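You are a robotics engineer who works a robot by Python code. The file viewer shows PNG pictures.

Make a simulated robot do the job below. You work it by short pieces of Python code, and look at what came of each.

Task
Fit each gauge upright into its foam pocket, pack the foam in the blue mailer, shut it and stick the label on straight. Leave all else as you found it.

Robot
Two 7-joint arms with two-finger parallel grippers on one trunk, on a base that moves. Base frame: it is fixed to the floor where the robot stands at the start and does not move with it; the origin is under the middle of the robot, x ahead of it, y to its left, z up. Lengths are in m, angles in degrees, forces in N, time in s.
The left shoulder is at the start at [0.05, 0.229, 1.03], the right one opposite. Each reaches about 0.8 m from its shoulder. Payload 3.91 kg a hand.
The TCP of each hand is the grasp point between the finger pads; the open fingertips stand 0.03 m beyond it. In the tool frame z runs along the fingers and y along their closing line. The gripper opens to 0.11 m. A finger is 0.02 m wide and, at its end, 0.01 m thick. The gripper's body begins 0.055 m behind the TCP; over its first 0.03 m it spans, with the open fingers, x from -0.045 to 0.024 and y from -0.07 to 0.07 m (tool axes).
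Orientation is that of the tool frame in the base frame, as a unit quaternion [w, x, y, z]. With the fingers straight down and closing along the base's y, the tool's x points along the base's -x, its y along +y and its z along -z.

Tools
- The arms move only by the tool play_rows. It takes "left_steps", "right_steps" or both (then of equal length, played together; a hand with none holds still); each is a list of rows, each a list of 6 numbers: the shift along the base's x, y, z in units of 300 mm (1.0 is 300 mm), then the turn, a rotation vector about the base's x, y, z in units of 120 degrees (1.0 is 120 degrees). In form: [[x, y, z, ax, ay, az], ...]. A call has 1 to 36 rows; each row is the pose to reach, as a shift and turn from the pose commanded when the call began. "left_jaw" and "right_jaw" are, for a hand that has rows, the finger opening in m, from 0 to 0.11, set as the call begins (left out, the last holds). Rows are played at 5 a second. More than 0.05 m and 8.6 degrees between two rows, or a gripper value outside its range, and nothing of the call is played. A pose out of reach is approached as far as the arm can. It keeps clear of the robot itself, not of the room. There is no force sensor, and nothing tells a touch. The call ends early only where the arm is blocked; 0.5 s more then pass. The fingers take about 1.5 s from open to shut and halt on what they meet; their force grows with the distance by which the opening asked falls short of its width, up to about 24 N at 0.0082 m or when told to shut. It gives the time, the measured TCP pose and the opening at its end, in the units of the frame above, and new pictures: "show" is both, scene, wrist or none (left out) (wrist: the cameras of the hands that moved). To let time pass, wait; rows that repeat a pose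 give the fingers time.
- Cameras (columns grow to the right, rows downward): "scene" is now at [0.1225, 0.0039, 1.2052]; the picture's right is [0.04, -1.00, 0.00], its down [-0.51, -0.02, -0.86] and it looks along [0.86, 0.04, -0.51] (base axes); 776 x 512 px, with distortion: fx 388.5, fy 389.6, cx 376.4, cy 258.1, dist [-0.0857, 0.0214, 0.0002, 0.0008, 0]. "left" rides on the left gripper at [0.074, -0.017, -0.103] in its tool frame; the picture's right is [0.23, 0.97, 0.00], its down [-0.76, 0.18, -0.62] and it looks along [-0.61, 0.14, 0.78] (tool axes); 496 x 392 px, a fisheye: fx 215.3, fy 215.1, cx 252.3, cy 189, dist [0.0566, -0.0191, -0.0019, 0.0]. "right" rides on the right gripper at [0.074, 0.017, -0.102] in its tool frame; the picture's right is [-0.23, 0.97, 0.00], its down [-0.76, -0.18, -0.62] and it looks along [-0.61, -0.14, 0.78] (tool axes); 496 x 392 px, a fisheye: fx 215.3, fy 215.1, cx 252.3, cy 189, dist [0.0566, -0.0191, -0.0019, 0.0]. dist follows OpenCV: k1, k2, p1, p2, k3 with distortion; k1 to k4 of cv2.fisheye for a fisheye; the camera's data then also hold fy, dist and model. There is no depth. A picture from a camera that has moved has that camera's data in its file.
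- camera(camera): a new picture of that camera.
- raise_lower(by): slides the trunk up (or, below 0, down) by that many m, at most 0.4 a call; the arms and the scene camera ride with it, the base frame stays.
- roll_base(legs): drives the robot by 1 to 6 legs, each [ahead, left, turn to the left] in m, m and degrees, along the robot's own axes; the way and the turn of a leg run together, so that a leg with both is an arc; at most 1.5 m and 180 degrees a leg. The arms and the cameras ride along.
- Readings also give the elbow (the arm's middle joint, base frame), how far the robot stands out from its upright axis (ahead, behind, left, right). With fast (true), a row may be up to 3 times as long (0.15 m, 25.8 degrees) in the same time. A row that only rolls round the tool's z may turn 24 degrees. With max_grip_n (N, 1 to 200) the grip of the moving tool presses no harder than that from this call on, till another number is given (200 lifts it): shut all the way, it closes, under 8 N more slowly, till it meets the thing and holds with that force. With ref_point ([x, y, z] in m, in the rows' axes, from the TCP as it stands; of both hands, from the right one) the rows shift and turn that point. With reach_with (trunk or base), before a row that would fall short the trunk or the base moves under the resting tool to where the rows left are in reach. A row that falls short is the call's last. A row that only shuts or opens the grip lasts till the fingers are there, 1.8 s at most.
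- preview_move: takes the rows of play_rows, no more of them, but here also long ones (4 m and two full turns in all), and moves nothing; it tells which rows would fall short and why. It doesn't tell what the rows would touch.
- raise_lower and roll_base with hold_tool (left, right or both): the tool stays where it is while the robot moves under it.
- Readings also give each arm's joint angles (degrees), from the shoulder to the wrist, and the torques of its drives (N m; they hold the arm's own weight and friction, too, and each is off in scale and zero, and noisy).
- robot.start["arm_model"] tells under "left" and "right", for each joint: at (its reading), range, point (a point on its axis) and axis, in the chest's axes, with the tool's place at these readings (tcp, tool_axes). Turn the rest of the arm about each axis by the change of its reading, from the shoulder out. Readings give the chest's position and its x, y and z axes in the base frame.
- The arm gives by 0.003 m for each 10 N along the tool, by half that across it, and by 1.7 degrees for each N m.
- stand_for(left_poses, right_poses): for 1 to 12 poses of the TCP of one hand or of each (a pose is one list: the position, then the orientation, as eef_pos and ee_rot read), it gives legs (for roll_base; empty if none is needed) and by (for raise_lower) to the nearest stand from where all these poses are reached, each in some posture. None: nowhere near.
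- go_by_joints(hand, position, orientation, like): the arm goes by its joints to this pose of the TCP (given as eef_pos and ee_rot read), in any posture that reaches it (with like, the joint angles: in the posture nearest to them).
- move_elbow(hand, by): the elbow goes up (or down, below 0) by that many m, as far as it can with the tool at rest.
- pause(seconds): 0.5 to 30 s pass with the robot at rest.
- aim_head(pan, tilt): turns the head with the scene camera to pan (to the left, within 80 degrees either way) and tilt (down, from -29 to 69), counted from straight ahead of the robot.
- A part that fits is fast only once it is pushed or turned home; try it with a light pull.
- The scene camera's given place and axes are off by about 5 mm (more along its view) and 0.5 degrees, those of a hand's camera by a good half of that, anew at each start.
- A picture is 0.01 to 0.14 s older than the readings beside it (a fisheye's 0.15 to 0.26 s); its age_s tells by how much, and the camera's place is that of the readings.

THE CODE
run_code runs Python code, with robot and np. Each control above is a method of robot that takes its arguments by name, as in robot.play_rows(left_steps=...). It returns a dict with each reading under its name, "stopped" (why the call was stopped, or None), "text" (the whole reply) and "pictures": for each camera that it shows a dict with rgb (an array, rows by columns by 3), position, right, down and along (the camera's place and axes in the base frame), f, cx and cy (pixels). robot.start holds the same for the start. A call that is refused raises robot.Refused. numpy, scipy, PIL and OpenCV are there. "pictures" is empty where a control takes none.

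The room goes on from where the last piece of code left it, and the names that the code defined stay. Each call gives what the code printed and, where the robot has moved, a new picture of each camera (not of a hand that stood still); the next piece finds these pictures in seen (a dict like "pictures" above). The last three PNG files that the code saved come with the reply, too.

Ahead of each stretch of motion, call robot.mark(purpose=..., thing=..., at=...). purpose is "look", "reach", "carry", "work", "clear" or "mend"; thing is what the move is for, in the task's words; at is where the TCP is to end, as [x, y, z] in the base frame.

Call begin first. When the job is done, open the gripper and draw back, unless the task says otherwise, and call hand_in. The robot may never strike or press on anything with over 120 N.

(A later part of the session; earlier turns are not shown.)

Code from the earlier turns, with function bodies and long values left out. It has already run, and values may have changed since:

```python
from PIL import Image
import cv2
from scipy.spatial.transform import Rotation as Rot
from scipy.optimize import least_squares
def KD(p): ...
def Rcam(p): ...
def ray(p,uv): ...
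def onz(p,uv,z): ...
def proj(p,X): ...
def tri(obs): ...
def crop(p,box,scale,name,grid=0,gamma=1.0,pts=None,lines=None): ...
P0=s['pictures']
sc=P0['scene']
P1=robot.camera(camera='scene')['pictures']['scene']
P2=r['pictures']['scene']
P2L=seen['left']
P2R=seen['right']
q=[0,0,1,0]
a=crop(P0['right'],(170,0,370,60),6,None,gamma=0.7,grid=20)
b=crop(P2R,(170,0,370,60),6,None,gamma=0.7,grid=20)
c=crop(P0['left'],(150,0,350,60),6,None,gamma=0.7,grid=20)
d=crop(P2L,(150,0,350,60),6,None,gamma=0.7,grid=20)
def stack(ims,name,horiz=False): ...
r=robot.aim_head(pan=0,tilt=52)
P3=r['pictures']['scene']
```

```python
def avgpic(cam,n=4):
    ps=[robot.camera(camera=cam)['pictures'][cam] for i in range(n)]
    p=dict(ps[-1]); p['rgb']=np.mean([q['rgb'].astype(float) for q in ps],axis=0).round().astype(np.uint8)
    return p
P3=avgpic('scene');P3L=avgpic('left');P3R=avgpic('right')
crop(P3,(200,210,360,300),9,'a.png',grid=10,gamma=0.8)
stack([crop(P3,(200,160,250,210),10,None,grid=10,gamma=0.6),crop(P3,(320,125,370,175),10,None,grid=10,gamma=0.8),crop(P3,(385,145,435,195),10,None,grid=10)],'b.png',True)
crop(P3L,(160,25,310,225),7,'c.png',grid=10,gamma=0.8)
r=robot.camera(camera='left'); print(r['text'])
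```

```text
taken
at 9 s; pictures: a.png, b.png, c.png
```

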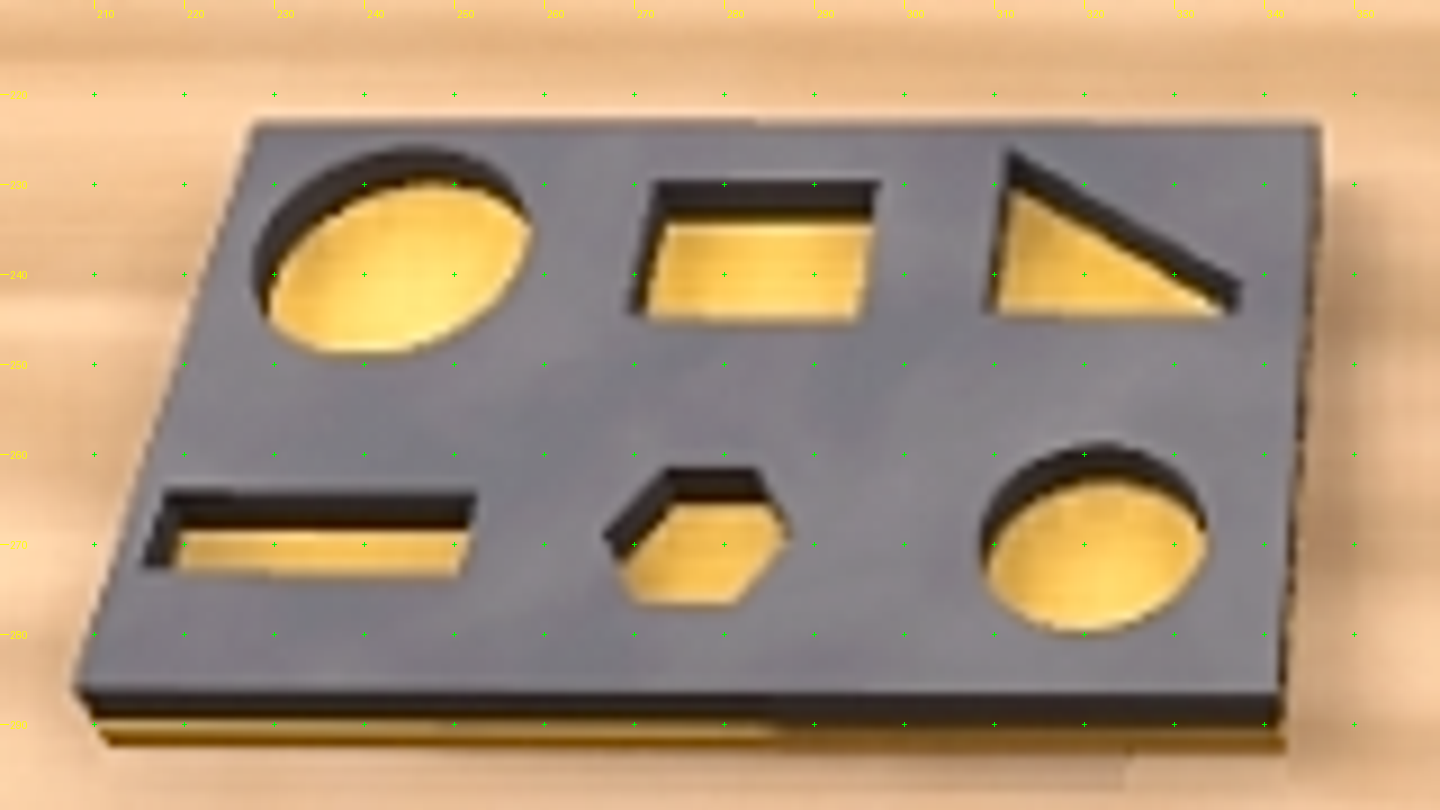

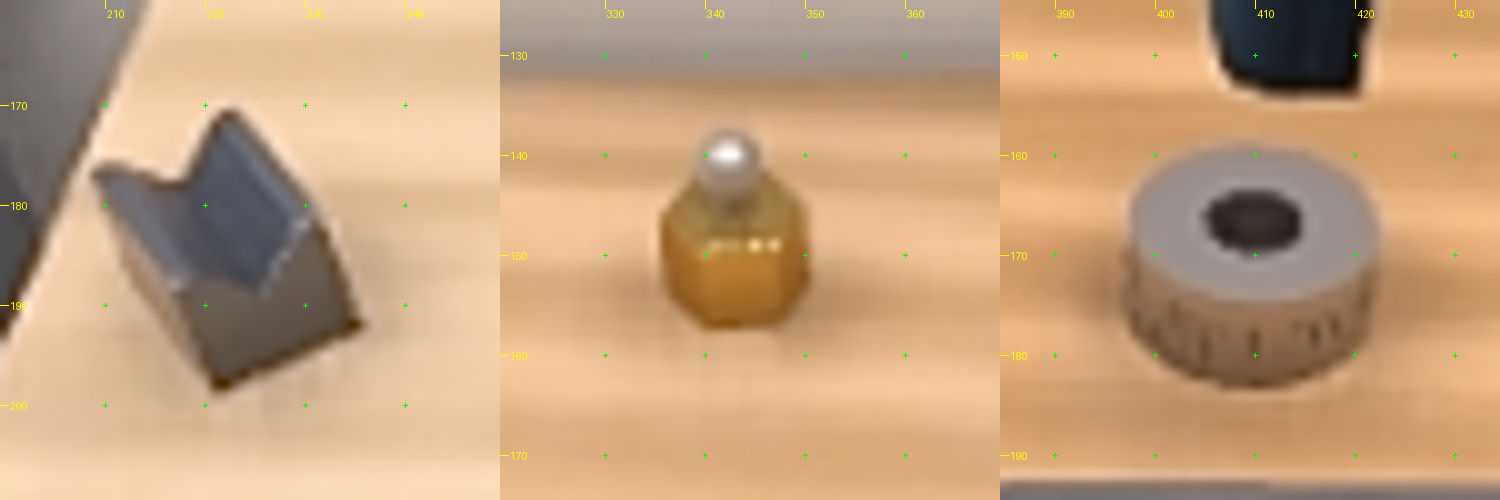

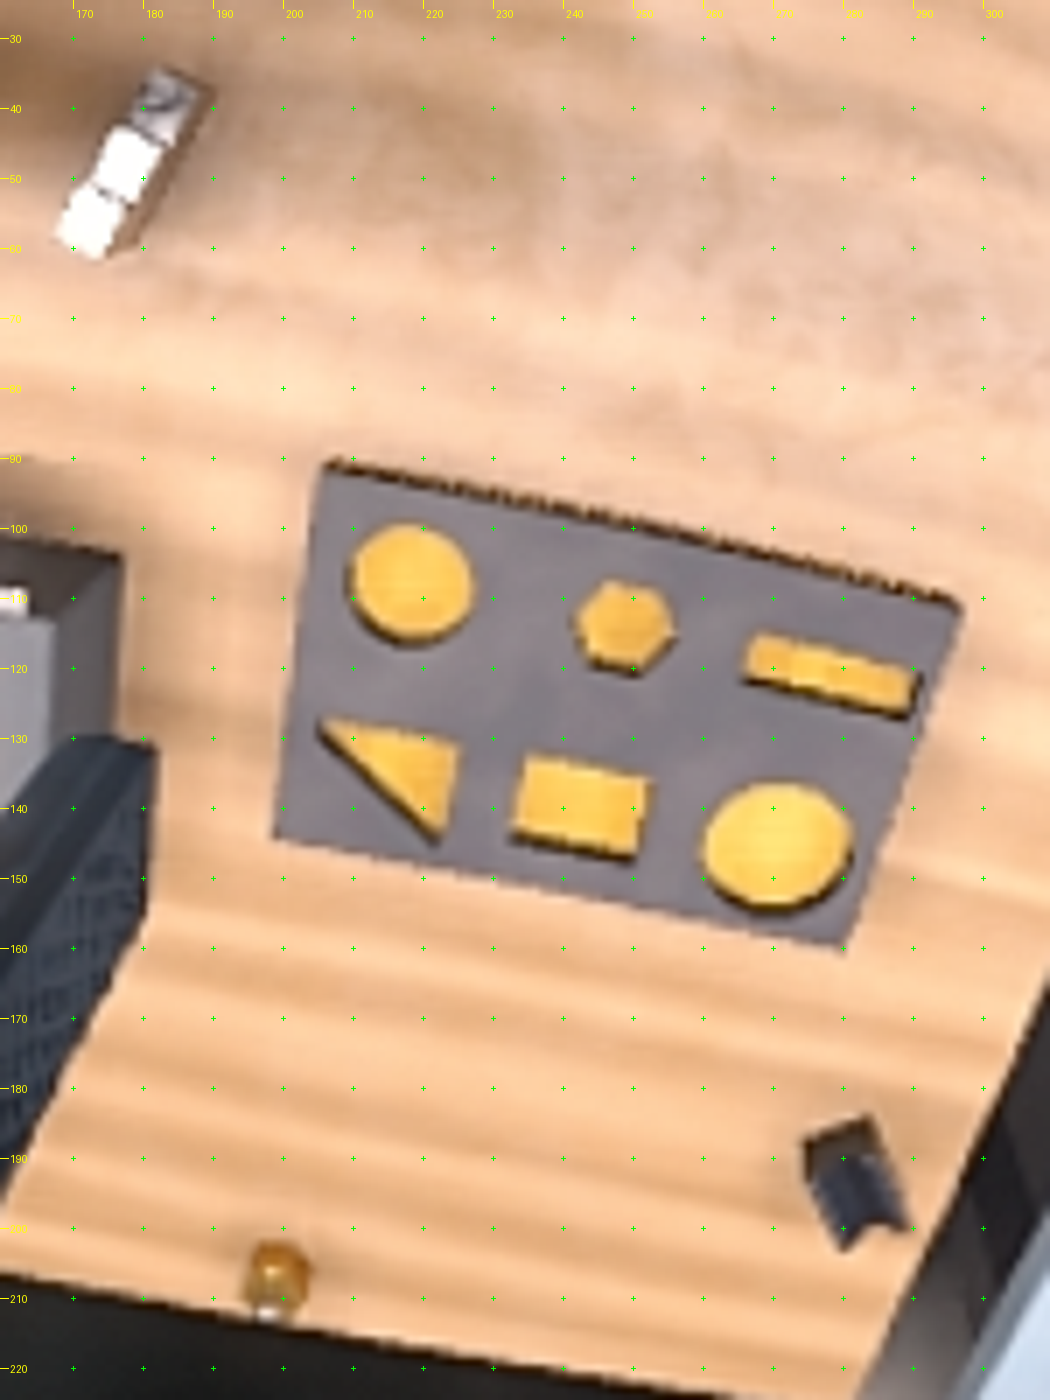

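```python
crop(P3R,(240,50,420,230),7,'a.png',grid=10,gamma=0.9)
crop(P3R,(85,70,265,260),7,'b.png',grid=10,gamma=0.7)
crop(P3,(455,90,755,370),5,'c.png',grid=20,gamma=0.7)
```

```text
at 9 s; pictures: a.png, b.png, c.png
```

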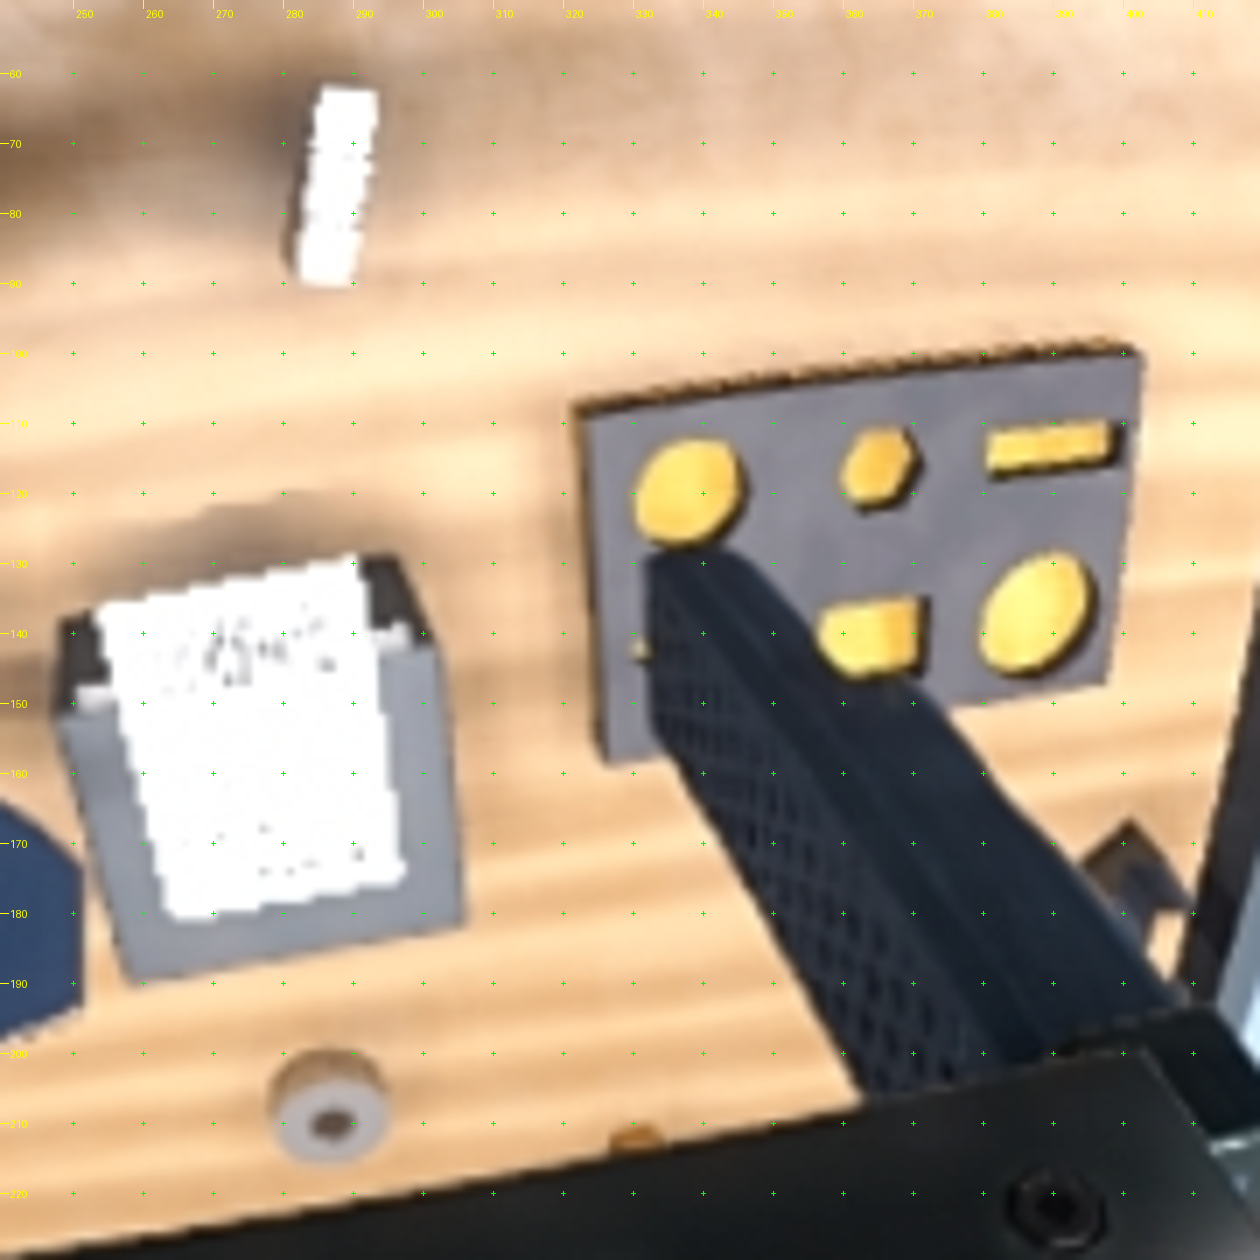

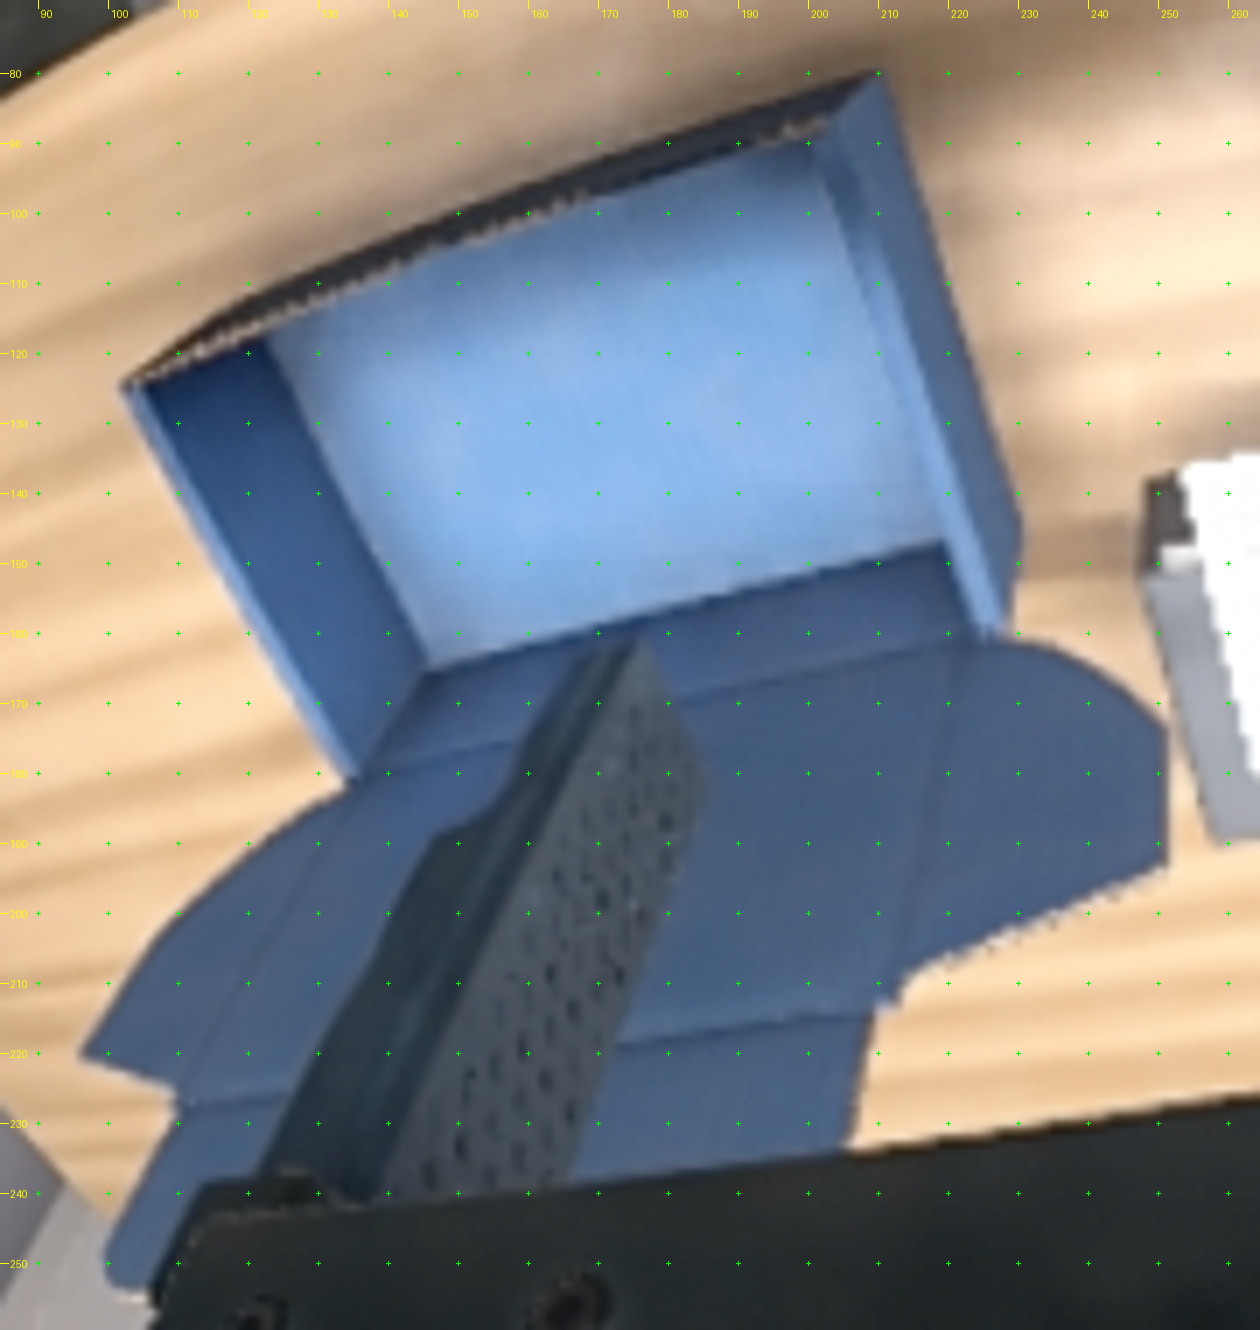

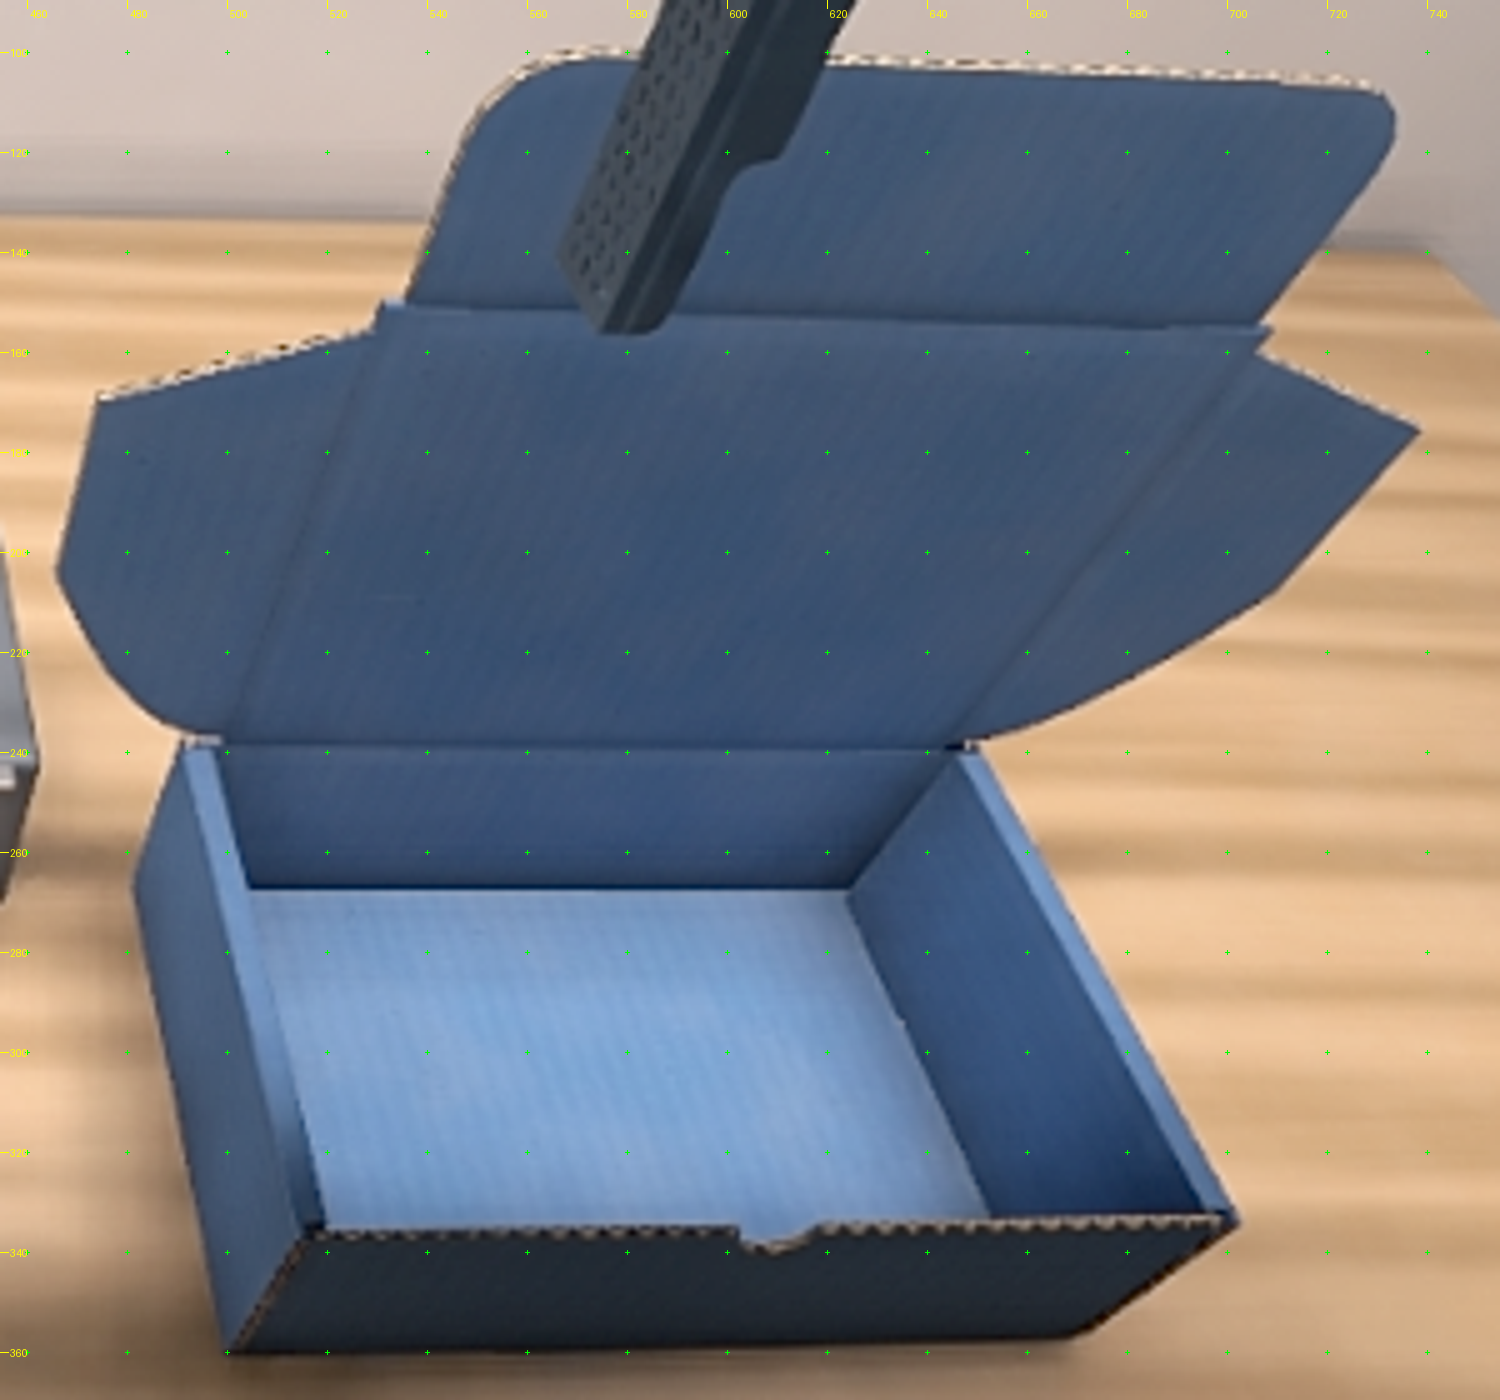

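```python
TH=np.radians(5.2)
RT=Rot.from_euler('z',TH).as_matrix()   # table frame -> base
def T(X): return np.asarray(X,float)@RT      # base -> table
def B(X): return np.asarray(X,float)@RT.T    # table -> base
views={'P0':(sc,'scene'),'P1':(P1,'scene'),'P2':(P2,'scene'),'P3':(P3,'scene'),'P3L':(P3L,'left'),'P3R':(P3R,'right')}
obs={
'fFL':{'P3':(207.6,285.9),'P3L':(297.1,111.9),'P3R':(402.8,100.5),'P2':(173.5,194.9),'P0':(61.3,233.6)},
'fFR':{'P3':(341.7,286.3),'P3L':(205.5,91.6),'P3R':(323.8,109.2),'P2':(262.1,201.4)},
'fBR':{'P3':(346.4,223.4),'P3L':(198.6,143.9),'P3R':(326.6,159.1),'P2':(279.2,168.4)},
'fBL':{'P3':(227.5,223.1),'P3L':(280.2,160.4),'P3R':(397.5,147.2),'P2':(199.1,163.6)},
'ring1':{'P3':(409.8,166.6),'P3R':(286.8,210.0),'P2':(338.5,139.3)},
'ball':{'P3':(342.3,140.6),'P2':(295.7,121),'P1':(232.6,239.7)},
'bTFL':{'P3':(515.1,336.1),'P2':(354.5,220.9),'P1':(296.2,338.3)},
'bTFR':{'P3':(702.5,333.9),'P3R':(101.5,124.2),'P2':(497.5,231.9)},
'bBFL':{'P3':(499.7,360.1),'P3R':(210.5,79.5),'P2':(356.1,250.9),'P1':(300.3,368)},
'bBFR':{'P3':(670,357.3),'P2':(488.9,261.9),'P1':(435.3,363.3)},
'bIBR':{'P3':(624.1,267.5),'P3R':(145.2,165.5),'P2':(477.7,208.5)},
'wL':{'P3':(473.9,169.1),'P3R':(251.4,193.2),'P2':(338.7,112.1),'P0':(257.7,115.8)},
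'wR':{'P3':(738.5,175.7),'P3R':(95.6,220.2),'P0':(465.5,113.8)},
'lidL':{'P3':(530.9,149.7),'P3R':(213.1,213.5),'P1':(304.6,217.6)},
'lidR':{'P3':(709.3,155.1),'P3R':(108.8,228.4),'P2':(499.3,105.5),'P1':(422.6,215.3)},
'vbF':{'P3':(221.3,198.9),'P3L':(283.7,183.6),'P3R':(401,166.3),'P2':(201.2,153.3)},
'vbR':{'P3':(236.3,192),'P3L':(273.7,187.3),'P2':(212.7,150)},
}
CAL={c:np.zeros(6) for c in ('scene','left','right')}
def fix(p,e):
    q=dict(p); R=Rcam(p); R2=R@Rot.from_rotvec(e[3:]).as_matrix()
    q['position']=np.array(p['position'])+R@e[:3]; q['right'],q['down'],q['along']=R2.T
    return q
def BA(views,obs,extra=None,verbose=True):
    names=list(obs); vn=list(views); cams=['scene','left','right']
    X0=np.array([tri([(fix(views[v][0],CAL[views[v][1]]),uv) for v,uv in obs[n].items()])[0] for n in names])
    def unpack(x): return {c:x[6*i:6*i+6] for i,c in enumerate(cams)},{v:x[18+6*i:24+6*i] for i,v in enumerate(vn)},dict(zip(names,x[18+6*len(vn):].reshape(-1,3)))
    def res(x):
        C,V,X=unpack(x); r=[]
        for c in cams:
            k=1 if c=='scene' else 0.6
            r+=list(C[c][:3]/(k*np.array([.003,.003,.005])))+list(C[c][3:]/(k*np.radians(0.4)))
        for v in vn:
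            r+=list(V[v][:3]/0.0007)+list(V[v][3:]/np.radians(0.08))
            p=fix(views[v][0],C[views[v][1]]+V[v])
            ns=[n for n in names if v in obs[n]]
            if ns: r+=list(((proj(p,[X[n] for n in ns])-np.array([obs[n][v] for n in ns]))/0.45).ravel())
        if extra: r+=list(extra(C,V,X))
        return np.array(r)
    x0=np.r_[np.concatenate([CAL[c] for c in cams]),np.zeros(6*len(vn)),X0.ravel()]
    o=least_squares(res,x0,loss='soft_l1',f_scale=2,x_scale=0.001)
    C,V,X=unpack(o.x)
    if verbose:
        for c in cams: print(c,C[c][:3]*1000,np.degrees(C[c][3:]))
        for n in names:
            print(n,T(X[n]),{v:tuple(np.round(proj(fix(views[v][0],C[views[v][1]]+V[v]),X[n])-uv,1).tolist()) for v,uv in obs[n].items()})
    return C,V,X
def ex(C,V,X):
    z=np.array([X[n][2] for n in ('fFL','fFR','fBR','fBL')]); z2=np.array([X[n][2] for n in ('bBFL','bBFR','vbF','vbR')])
    return np.r_[(z-z.mean())/0.0003,(z2-z2.mean())/0.0007]
C,V,X=BA(views,obs,ex)
```

```text
scene [-1.7792  1.7765  0.0596] [ 0.1429  0.1276 -0.0144]
left [-1.1525  0.1277 -3.7224] [ 0.0653 -0.1944 -0.0264]
right [0.7741 0.168  1.8078] [ 0.0314  0.1933 -0.1263]
fFL [0.7588 0.5454 0.8978] {'P3': (0.1, -0.3), 'P3L': (0.2, 0.2), 'P3R': (-0.0, -0.3), 'P2': (-0.0, 0.4), 'P0': (0.1, -0.0)}
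fFR [0.7589 0.3362 0.8977] {'P3': (-0.1, 0.1), 'P3L': (-0.4, -0.1), 'P3R': (-0.5, 0.2), 'P2': (-0.8, -0.4)}
fBR [0.891  0.3362 0.8978] {'P3': (-0.5, -0.1), 'P3L': (-0.2, -0.0), 'P3R': (-0.5, -0.0), 'P2': (0.0, -0.0)}
fBL [0.8917 0.5458 0.8978] {'P3': (0.2, 0.0), 'P3L': (0.2, 0.1), 'P3R': (0.1, 0.2), 'P2': (-0.0, 0.4)}
ring1 [1.0385 0.217  0.904 ] {'P3': (0.2, 0.1), 'P3R': (0.8, -0.1), 'P2': (0.3, -0.1)}
ball [1.1122 0.3543 0.9136] {'P3': (0.1, -0.1), 'P2': (-0.1, 0.1), 'P1': (-0.0, 0.1)}
bTFL [0.645  0.1096 0.956 ] {'P3': (-0.1, 0.1), 'P2': (0.3, -0.0), 'P1': (-0.2, -0.1)}
bTFR [ 0.6453 -0.1434  0.9547] {'P3': (0.1, -0.2), 'P3R': (-0.3, 0.3), 'P2': (-0.5, 0.6)}
bBFL [0.6459 0.1096 0.8809] {'P3': (-0.1, 0.1), 'P3R': (0.2, 0.0), 'P2': (0.2, -0.2), 'P1': (0.2, 0.1)}
bBFR [ 0.6459 -0.1446  0.8807] {'P3': (0.0, -0.0), 'P2': (0.2, -0.0), 'P1': (-0.2, 0.1)}
bIBR [ 0.8051 -0.1341  0.8857] {'P3': (0.1, 0.0), 'P3R': (0.7, -0.6), 'P2': (0.4, -0.4)}
wL [0.8077 0.1617 1.0841] {'P3': (0.2, 0.3), 'P3R': (0.3, 0.4), 'P2': (0.1, 0.0), 'P0': (-0.2, 0.0)}
wR [ 0.8071 -0.1934  1.0838] {'P3': (0.0, -0.0), 'P3R': (-0.1, 0.1), 'P0': (-0.0, 0.1)}
lidL [0.8112 0.0975 1.1125] {'P3': (-0.0, -0.1), 'P3R': (0.0, -0.1), 'P1': (0.1, -0.0)}
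lidR [ 0.809  -0.1317  1.1135] {'P3': (-0.2, -0.1), 'P3R': (-0.3, -0.1), 'P2': (-0.2, 0.1), 'P1': (0.3, -0.2)}
vbF [0.972  0.5834 0.8807] {'P3': (0.0, 0.1), 'P3L': (0.1, -0.0), 'P3R': (-0.0, -0.1), 'P2': (0.0, -0.3)}
vbR [0.9914 0.5586 0.8807] {'P3': (-0.1, 0.0), 'P3L': (-0.1, -0.1), 'P2': (0.1, -0.2)}
at 9 s; pictures: none, as the robot has not moved
```

```python
CAL.update(C)
F3=fix(P3,C['scene']+V['P3']);F3L=fix(P3L,C['left']+V['P3L']);F3R=fix(P3R,C['right']+V['P3R'])
F2=fix(P2,C['scene']+V['P2']);F1=fix(P1,C['scene']+V['P1']);F0=fix(sc,C['scene']+V['P0'])
def rect(p,u0,u1,v0,v1,z,res=0.0002,name=None,grid=0.01,gamma=1.0,polys=None,raw=False):
    # top-down picture in table frame: up = +u, left = +v
    from PIL import ImageDraw
    us=np.arange(u1,u0,-res); vs=np.arange(v1,v0,-res)
    U,W=np.meshgrid(us,vs,indexing='ij')
    uv=proj(p,B(np.c_[U.ravel(),W.ravel(),np.full(U.size,z)])).reshape(*U.shape,2).astype(np.float32)
    im=cv2.remap(p['rgb'],uv[...,0],uv[...,1],cv2.INTER_CUBIC)
    if raw: return im,us,vs
    if gamma!=1: im=(255*(im/255.)**gamma).astype(np.uint8)
    I=Image.fromarray(im); d=ImageDraw.Draw(I)
    f=lambda u,v:((v1-v)/res,(u1-u)/res)
    if grid:
        for u in np.arange(np.ceil(u0/grid)*grid,u1,grid):
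            d.text((2,f(u,0)[1]-5),'%d'%round(u*1000),fill=(255,255,0))
            for v in np.arange(np.ceil(v0/grid)*grid,v1,grid):
                a,b=f(u,v); d.line([(a-2,b),(a+2,b)],fill=(0,255,0)); d.line([(a,b-2),(a,b+2)],fill=(0,255,0))
        for v in np.arange(np.ceil(v0/grid)*grid,v1,grid):
            d.text((f(0,v)[0]-8,2),'%d'%round(v*1000),fill=(255,255,0))
    if polys is not None:
        for L in polys: d.line([f(a[0],a[1]) for a in list(L)+[L[0]]],fill=(255,0,0))
    if name: I.save(name)
    return I
rect(F3,0.745,0.905,0.325,0.56,0.8978,res=0.00016,name='a.png')
rect(F3L,0.745,0.905,0.325,0.56,0.8978,res=0.00016,name='b.png')
```

```text
at 9 s; pictures: a.png, b.png
```

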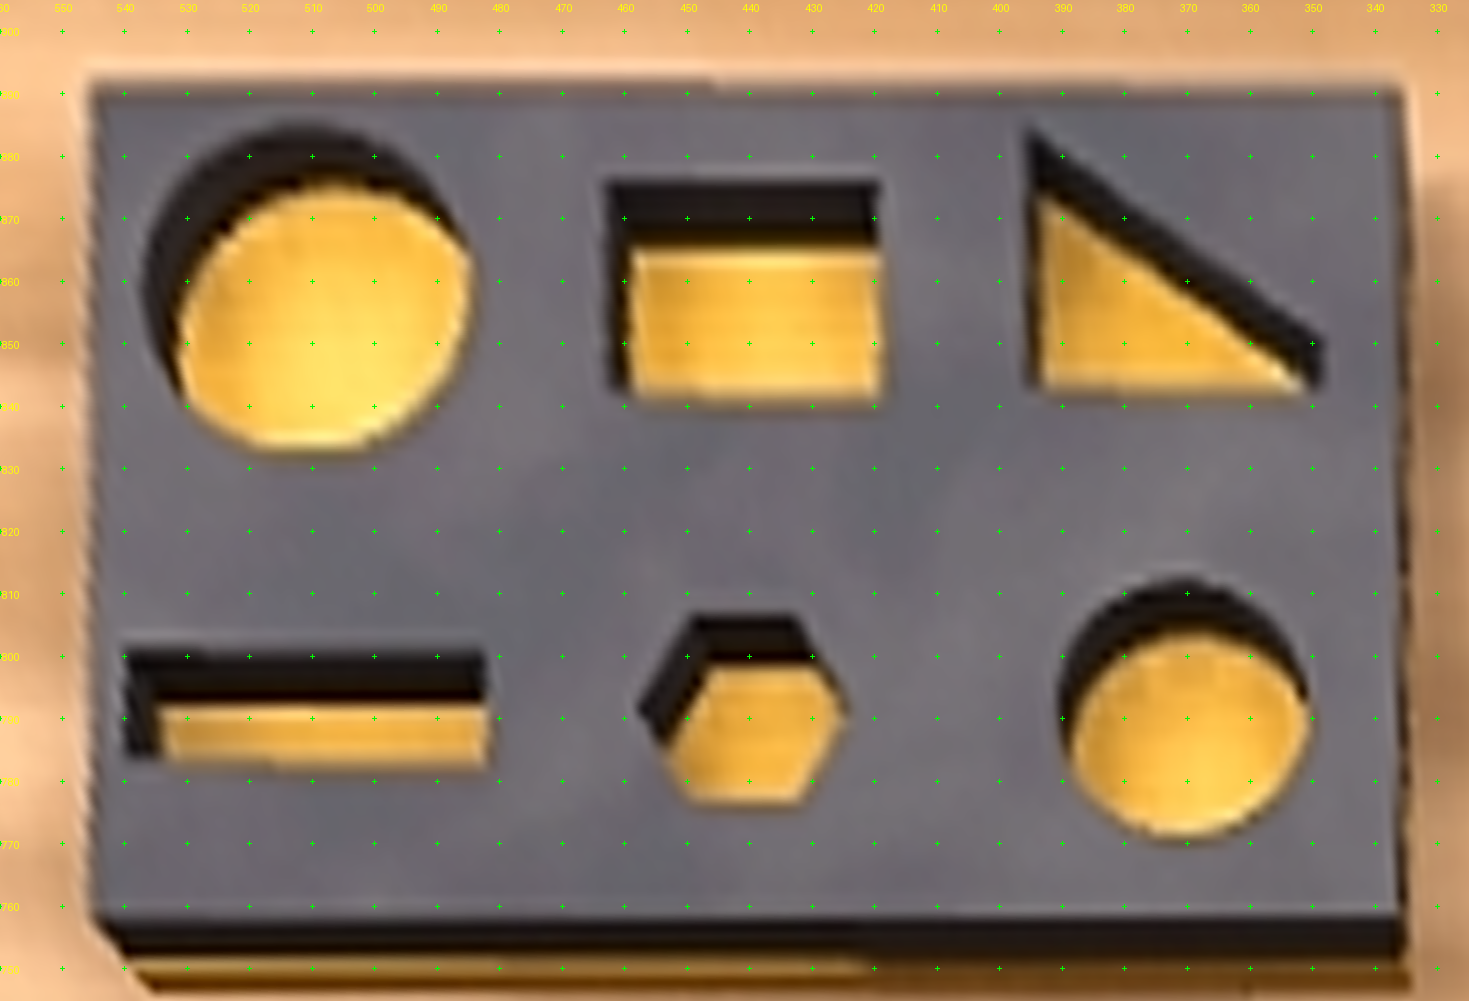

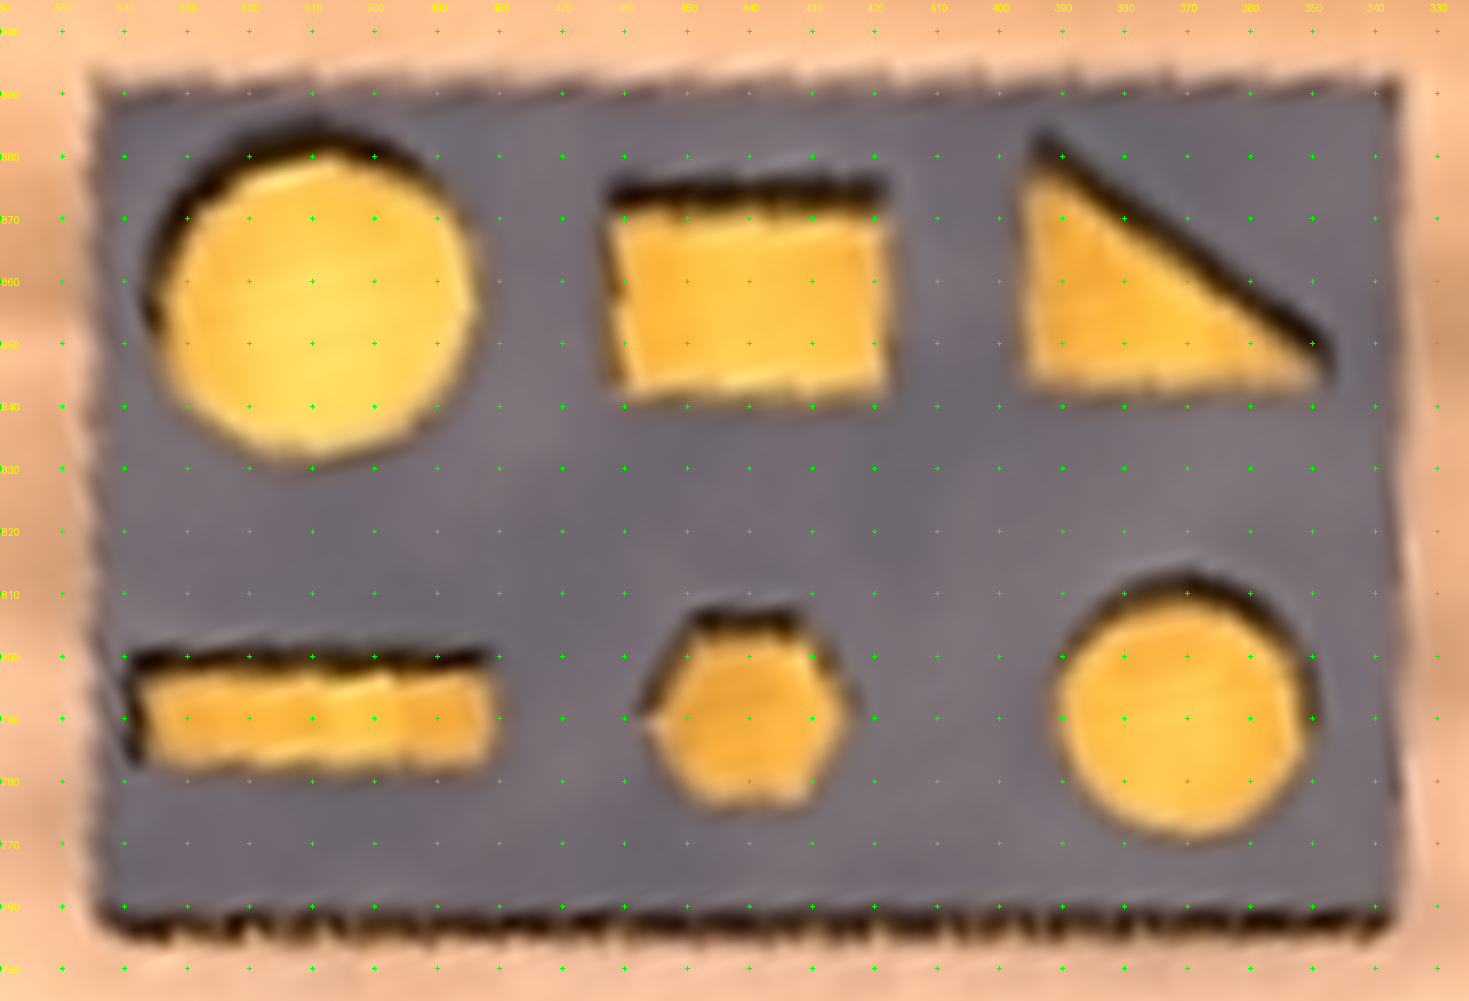

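```python
ZT=0.8805; ZF=0.8982
def TZ(p,uv,z): return T(onz(p,uv,z))
print('table corners',TZ(F2,(85,269),ZT),TZ(F2,(760,331),ZT),TZ(F2,(629,142),ZT),TZ(F3,(228,133),ZT),TZ(F3,(107,434),ZT))
# step gauge from P2 (crop origin 160,100 scale 7)
c2=lambda x,y:(160+x/7-.5,100+y/7-.5)
for n,xy in dict(bFL=(772,1008),bFR=(812,1022),bBR=(931,910)).items(): print(n,TZ(F2,c2(*xy),ZT))
cL=lambda x,y:(160+x/7-.5,25+y/7-.5)
cR=lambda x,y:(240+x/7-.5,50+y/7-.5)
for n,o in dict(tFL=[(F2,c2(760,953)),(F3R,cR(378,92)),(F3L,cL(197,86))],tFR=[(F2,c2(803,966)),(F3R,cR(322,87)),(F3L,cL(152,65))],
   tBL=[(F2,c2(870,803)),(F3R,cR(349,289)),(F3L,cL(100,259)),(F3,(390,315.5))],tBR=[(F2,c2(911,813)),(F3R,cR(296,283)),(F3L,cL(55,238)),(F3,(400.3,317.8))]).items():
    x,e=tri(o); print(n,T(x),e)
# v block
for n,o in dict(tFL=[(F3,(216.5,188)),(F2,c2(272,307))],tFR=[(F3,(231,180.5)),(F2,c2(345,290))],tBL=[(F3,(208.3,176.3)),(F2,c2(243,259)),(F3L,cL(908,1231))],tBR=[(F3,(222.5,170)),(F2,c2(322,243)),(F3L,cL(843,1252))]).items():
    x,e=tri(o); print('vb',n,T(x),e)
print('ring top',[TZ(F3,uv,0.904) for uv in [(397.2,166.6),(422.5,166.6),(409.8,158.8),(409.8,174.6)]],TZ(F3,(409.8,183.3),ZT))
print('hex',[TZ(F3,uv,ZT) for uv in [(335.7,153.5),(340,157.2),(346.5,157),(350.4,152.5)]])
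print('ring2',TZ(F2,(491,186.3),0.90),TZ(F2,(491,186.3),0.905))
AM=robot.start['arm_model']
def FK(hand,q,chest_p,chest_R,full=False):
    m=AM[hand]; R=np.eye(3); t=np.zeros(3); pts=[]
    for i in range(7):
        a=np.array(m['axis'][i]); a=a/np.linalg.norm(a); p=np.array(m['point'][i])
        pts.append(chest_p+chest_R@(R@p+t))
        Ri=Rot.from_rotvec(a*np.radians(q[i]-m['at'][i])).as_matrix()
        t=R@(p-Ri@p)+t; R=R@Ri
    pos=chest_p+chest_R@(R@np.array(m['tcp'])+t); Rt=chest_R@R@np.array(m['tool_axes']).T
    return (pos,Rt,np.array(pts)) if full else (pos,Rt)
last=r=robot.pause(seconds=0.5) if False else None
```

```text
table corners [0.5349 0.6246 0.8805] [ 0.534  -0.5996  0.8805] [ 1.1877 -0.5995  0.8805] [1.1932 0.6262 0.8805] [0.5395 0.6288 0.8805]
bFL [0.6467 0.284  0.8805]
bFR [0.6423 0.2708 0.8805]
bBR [0.6933 0.2502 0.8805]
tFL [0.6466 0.2833 0.9019] [array([-0. , -0.2]), array([-0.3,  0.2]), array([ 0.4, -0.2])]
tFR [0.6421 0.2686 0.9024] [array([ 0.3, -0.1]), array([ 0.1, -0.1]), array([ 0.1, -0.1])]
tBL [0.6999 0.2644 0.9139] [array([ 0.4, -0. ]), array([-0.2, -0.1]), array([ 0.2, -0.3]), array([-0.6, -0.6])]
tBR [0.695  0.25   0.9156] [array([ 0.6, -0. ]), array([ 0.1, -0.1]), array([ 0. , -0.3]), array([-0.5, -0.4])]
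vb tFL [0.9729 0.5839 0.9085] [array([ 0.3, -0.3]), array([-0.2,  0.1])]
vb tFR [0.9959 0.5639 0.9052] [array([-0.4,  0.4]), array([ 0.3, -0.2])]
vb tBL [1.0022 0.6072 0.9126] [array([ 0.1, -0.3]), array([ 0.3, -0. ]), array([ 0.3, -0.2])]
vb tBR [1.0229 0.5854 0.9097] [array([0. , 0.2]), array([ 0.1, -0.1]), array([0.1, 0. ])]
ring top [array([1.0388, 0.2423, 0.904 ]), array([1.0393, 0.1922, 0.904 ]), array([1.0638, 0.216 , 0.904 ]), array([1.0146, 0.2187, 0.904 ])] [1.0164 0.217  0.8805]
hex [array([1.1124, 0.3707, 0.8805]), array([1.0995, 0.3607, 0.8805]), array([1.1002, 0.3469, 0.8805]), array([1.1158, 0.3393, 0.8805])]
ring2 [ 0.8717 -0.1655  0.9   ] [ 0.8641 -0.1637  0.905 ]
at 9 s; pictures: none, as the robot has not moved
```

```python
def q2R(q): return Rot.from_quat([q[1],q[2],q[3],q[0]]).as_matrix()
def R2q(R):
    q=Rot.from_matrix(R).as_quat(); return [q[3],q[0],q[1],q[2]]
reads={'left':[([0.3892,0.1493,1.0412],[0.001,-0.001,1,0],P0['left']),([0.3885,0.1489,1.2629],[0.001,-0.001,1,0],P2L),([0.6658,0.4929,1.2634],[0.002,-0.047,0.999,0],P3L)],
'right':[([0.3415,-0.0864,1.0331],[0,0,1,0.001],P0['right']),([0.3425,-0.0862,1.253],[0,0,1,0.001],P2R),([0.6392,0.2533,1.254],[0,-0.047,0.999,0.001],P3R)]}
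for h in reads:
    for p,q,c in reads[h]:
        R=q2R(q); print(h,c['position'],R.T@(c['position']-np.array(p)),(R.T@Rcam(c)).T.ravel())
```

```text
left [0.3159 0.1328 1.1447] [ 0.0731 -0.0164 -0.1036] [ 0.2265  0.974  -0.0004 -0.7624  0.1771 -0.6225 -0.6062  0.1413  0.7826]
left [0.3154 0.1337 1.3648] [ 0.0729 -0.0151 -0.102 ] [ 0.2261  0.9741 -0.0005 -0.7618  0.1765 -0.6233 -0.6071  0.1413  0.7819]
left [0.5947 0.4706 1.3645] [ 0.0725 -0.0155 -0.1014] [ 0.2273  0.9738 -0.0015 -0.7626  0.177  -0.6222 -0.6057  0.1425  0.7829]
right [ 0.2675 -0.0714  1.1357] [ 0.074   0.0152 -0.1026] [-0.2277  0.9737  0.0009 -0.7618 -0.1776 -0.623  -0.6065 -0.1425  0.7822]
right [ 0.2666 -0.0708  1.355 ] [ 0.0759  0.0156 -0.102 ] [-0.2267  0.974   0.0001 -0.7615 -0.1772 -0.6234 -0.6072 -0.1414  0.7819]
right [0.5654 0.2634 1.3561] [ 0.0725  0.0172 -0.1021] [-0.2295  0.9733 -0.0005 -0.7609 -0.1798 -0.6235 -0.6069 -0.1427  0.7818]
at 9 s; pictures: none, as the robot has not moved
```

```python
from scipy.spatial.transform import Slerp
R0=np.array([[-1,0,0],[0,1,0],[0,0,-1.]])
def Rz(a): return Rot.from_euler('z',a,degrees=True).as_matrix()
def Ry(a): return Rot.from_euler('y',a,degrees=True).as_matrix()
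def Rx(a): return Rot.from_euler('x',a,degrees=True).as_matrix()
def ori(yaw,tilt=0,roll=0):
    # table frame. tilt>0: fingers point toward the camera's side (tool +x), the camera goes up
    return Rz(yaw)@R0@Ry(tilt)@Rx(roll)
MOUNT={}
for h,sg in (('left',-1),('right',1)):
    Rm=Rot.from_matrix([q2R(q).T@Rcam(c) for p,q,c in reads[h]]).mean().as_matrix()
    MOUNT[h]=(np.array([0.0738,sg*0.0166,-0.1024]),Rm)
def toolfromcam(h,c):
    R=Rcam(c)@MOUNT[h][1].T
    return T(np.array(c['position'])-R@MOUNT[h][0]),RT.T@R
def meas(r,h): return T(r[h+'_eef_pos']),RT.T@q2R(r[h+'_ee_rot'])
CMD={}
def sync(r=None,hands=('left','right')):
    for h in hands:
        p,R=toolfromcam(h,robot.camera(camera=h)['pictures'][h])
        if r is not None:
            p2,R2=meas(r,h); p=(p+p2)/2; R=Rot.from_matrix([R,R2]).mean().as_matrix()
        CMD[h]=(p,R)
sync()
def dense(start,wps,blend=0.04,n=60):
    P=[np.array(start[0],float)]+[np.array(w[0],float) for w in wps]; Rs=[start[1]]+[w[1] for w in wps]
    sl=Slerp(np.arange(len(P)),Rot.from_matrix(Rs))
    def at(t):
        i=min(int(t),len(P)-2); return P[i]+(t-i)*(P[i+1]-P[i]),sl(t)
    L=[max(np.linalg.norm(P[i+1]-P[i]),1e-6) for i in range(len(P)-1)]
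    out=[];t0=0
    for i in range(1,len(P)):
        if i<len(P)-1:
            b=wps[i-1][2] if len(wps[i-1])>2 else blend
            a1=min(b/L[i-1],0.5); a2=min(b/L[i],0.5)
        else: a1=0
        for t in np.linspace(t0,i-a1,n): out.append(at(t))
        if i<len(P)-1:
            if a1>0:
                for w in np.linspace(0,1,n)[1:]:
                    pa,ra=at(i-a1*(1-w)); pb,rb=at(i+a2*w)
                    out.append((pa*(1-w)+pb*w,ra*Rot.from_rotvec((ra.inv()*rb).as_rotvec()*w)))
            t0=i+a2
    return np.array([o[0] for o in out]),Rot.concatenate([o[1] for o in out])
def pathcost(Pd,Rd,step,rstep):
    d=np.maximum(np.linalg.norm(np.diff(Pd,axis=0),axis=1)/step,np.degrees((Rd[:-1].inv()*Rd[1:]).magnitude())/rstep)+1e-9
    return np.r_[0,np.cumsum(d)]
def profile(S,n=None,ein=2,eout=3):
    # fractions along the path with eased ends, no step above 1
    if n is None:
        n=max(1,int(np.ceil(S)))
        while True:
            w=np.minimum(1,np.minimum((np.arange(n)+1)/(ein+0.),(n-np.arange(n))/(eout+0.)))
            if w.sum()>=S-1e-6: break
            n+=1
    w=np.minimum(1,np.minimum((np.arange(n)+1)/(ein+0.),(n-np.arange(n))/(eout+0.)))
    return np.cumsum(w)/w.sum()
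def sample(Pd,Rd,s,fr):
    sl=Slerp(s,Rd); x=np.clip(fr*s[-1],0,s[-1])
    return [(np.array([np.interp(t,s,Pd[:,k]) for k in range(3)]),sl(t).as_matrix()) for t in x]
def torows(h,poses):
    p0,Rc=CMD[h]
    return [list(map(float,np.r_[B(p-p0)/0.3,np.degrees(B(Rot.from_matrix(R@Rc.T).as_rotvec()))/120])) for p,R in poses]
def plan(left=None,right=None,step=0.045,rstep=8.0,ein=2,eout=3,blend=0.04,hold=0):
    D={}
    for h,w in (('left',left),('right',right)):
        if w is not None:
            Pd,Rd=dense(CMD[h],w,blend); D[h]=(Pd,Rd,pathcost(Pd,Rd,step,rstep))
    n=max(len(profile(D[h][2][-1],None,ein,eout)) for h in D)
    out={h:sample(*D[h],profile(0,n,ein,eout)) for h in D}
    for h in out: out[h]+= [out[h][-1]]*hold
    return out
LAST={}
def ypr(R):
    z=R[:,2]; y=R[:,1]
    yaw=np.degrees(np.arctan2(-y[0],y[1])); M=(Rz(yaw)@R0).T@R
    return np.round([yaw,np.degrees(np.arctan2(M[0,2],M[2,2])),np.degrees(np.arcsin(M[2,1]))],2)
def report(r,hands=('left','right')):
    LAST['r']=r
    print('t',r['time'],'stopped',r['stopped'],'chest',T(r['chest position']))
    for h in hands:
        p,R=meas(r,h)
        print(h,'pos',p,'err mm',np.round((p-CMD[h][0])*1000,1),'ypr',ypr(R),'rerr',np.round(np.degrees(Rot.from_matrix(R@CMD[h][1].T).as_rotvec()),1),'w',r[h+'_width'],'\n   q',r[h+'_joint angles'],'tq',r[h+'_joint torques'],'elbow',T(r[h+'_elbow']))
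def play(poses,jaw=None,**kw):
    n=len(next(iter(poses.values()))); k=0
    while k<n:
        m=n-k if n-k<=36 else (n-k+1)//2 if n-k<=72 else 36
        a={h+'_steps':torows(h,poses[h][k:k+m]) for h in poses}
        if jaw and k==0: a.update({h+'_jaw':float(j) for h,j in jaw.items()})
        r=robot.play_rows(**a,**kw)
        for h in poses: CMD[h]=poses[h][k+m-1]
        k+=m
        if r['stopped']:
            print('STOPPED',r['text']); break
    report(r,list(poses)); return r
def preview(poses):
    n=len(next(iter(poses.values()))); idx=np.unique(np.linspace(0,n-1,min(n,36)).round().astype(int))
    r=robot.preview_move(**{h+'_steps':torows(h,[poses[h][i] for i in idx]) for h in poses}); print(n,'rows;',r['text'])
def mark(purpose,thing,at): robot.mark(purpose=purpose,thing=thing,at=[float(x) for x in np.round(B(at),4)])
print({h:(CMD[h][0],ypr(CMD[h][1])) for h in CMD})
gS=np.array([0.6706,0.2669,0.924])
pl=plan(left=[([0.70,0.39,1.12],ori(-8),0.08),([gS[0],gS[1],0.985],ori(-20.2))],right=[([0.62,0.0,1.24],ori(0))])
preview(pl)
```

```text
{'left': (array([0.709 , 0.4317, 1.2623]), array([ 0.22, -0.19, -0.02])), 'right': (array([0.6608, 0.1949, 1.2537]), array([ 0.1 , -0.03, -0.15]))}
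9 rows; every row is in reach
at 9 s; pictures: scene
```

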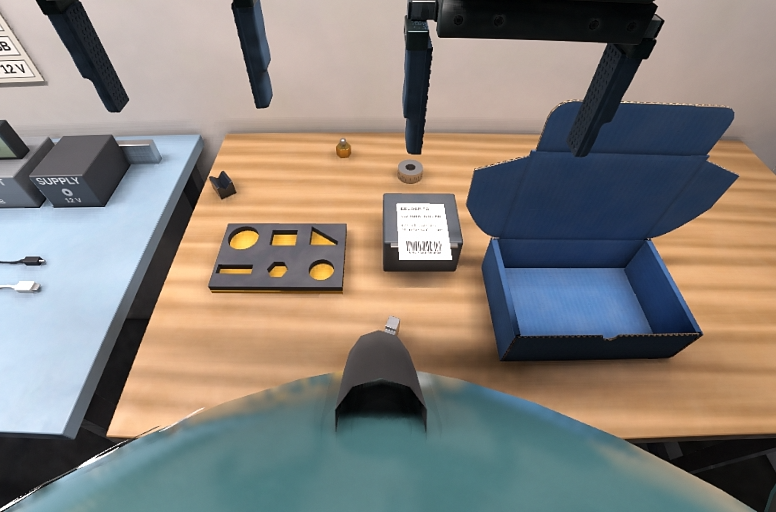

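```python
mark('reach','step gauge',gS)
r=play(pl,jaw={'left':0.04})
def shot(cam,n=3,cal=True):
    p=avgpic(cam,n); return fix(p,CAL[cam]) if cal else p
A1=avgpic('left'); 
def boxpoly(c,yaw,L,W,z):
    a=Rz(yaw); return [np.array([c[0],c[1],z])+a@np.array([sx*L/2,sy*W/2,0]) for sx,sy in ((-1,-1),(1,-1),(1,1),(-1,1))]
def pl3(p,pts,close=True):
    uv=proj(p,B(np.array(pts))); uv=[tuple(x) for x in uv]; return uv+[uv[0]] if close else uv
def stepmodel(c,yaw,z0,L=0.0558,W=0.0148,hs=(0.0215,0.028,0.0345)):
    out=[boxpoly(c,yaw,L,W,z0)]
    for k,hh in enumerate(hs): out.append(boxpoly(np.array(c[:2])+(Rz(yaw)@[(k-1)*L/3,0,0])[:2],yaw,L/3,W,z0+hh))
    return out
f=fix(A1,CAL['left'])
crop(f,(180,50,340,210),7,'a.png',grid=10,gamma=0.8,lines=[pl3(f,x) for x in stepmodel(gS,-20.2,ZT)])
print(toolfromcam('left',A1)[0])
```

```text
t 11.2 stopped None chest [0.3188 0.2806 1.2534]
left pos [0.6686 0.2658 0.9851] err mm [-2.  -1.1  0.1] ypr [-20.02   0.2    0.26] rerr [-0.2  0.3  0.2] w 0.0406 
   q [86.7, 13.1, -101.2, 107.2, -96.4, 79.4, -105.3] tq [10.54, 0.59, 6.5, 0.94, -0.03, -0.11, -0.06] elbow [0.6754 0.5651 1.2319]
right pos [ 0.6181 -0.0009  1.2394] err mm [-1.9 -0.9 -0.6] ypr [ 0.19  0.11 -0.12] rerr [0.1 0.1 0.2] w 0.1102 
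   q [113.5, 71.1, -76.8, 126.5, -61.0, 112.7, -117.8] tq [8.56, -3.54, 3.98, -3.01, 0.02, 0.03, 0.17] elbow [ 0.4794 -0.2349  1.3033]
[0.6686 0.2674 0.9858]
at 11 s; pictures: scene, right, left, a.png
```

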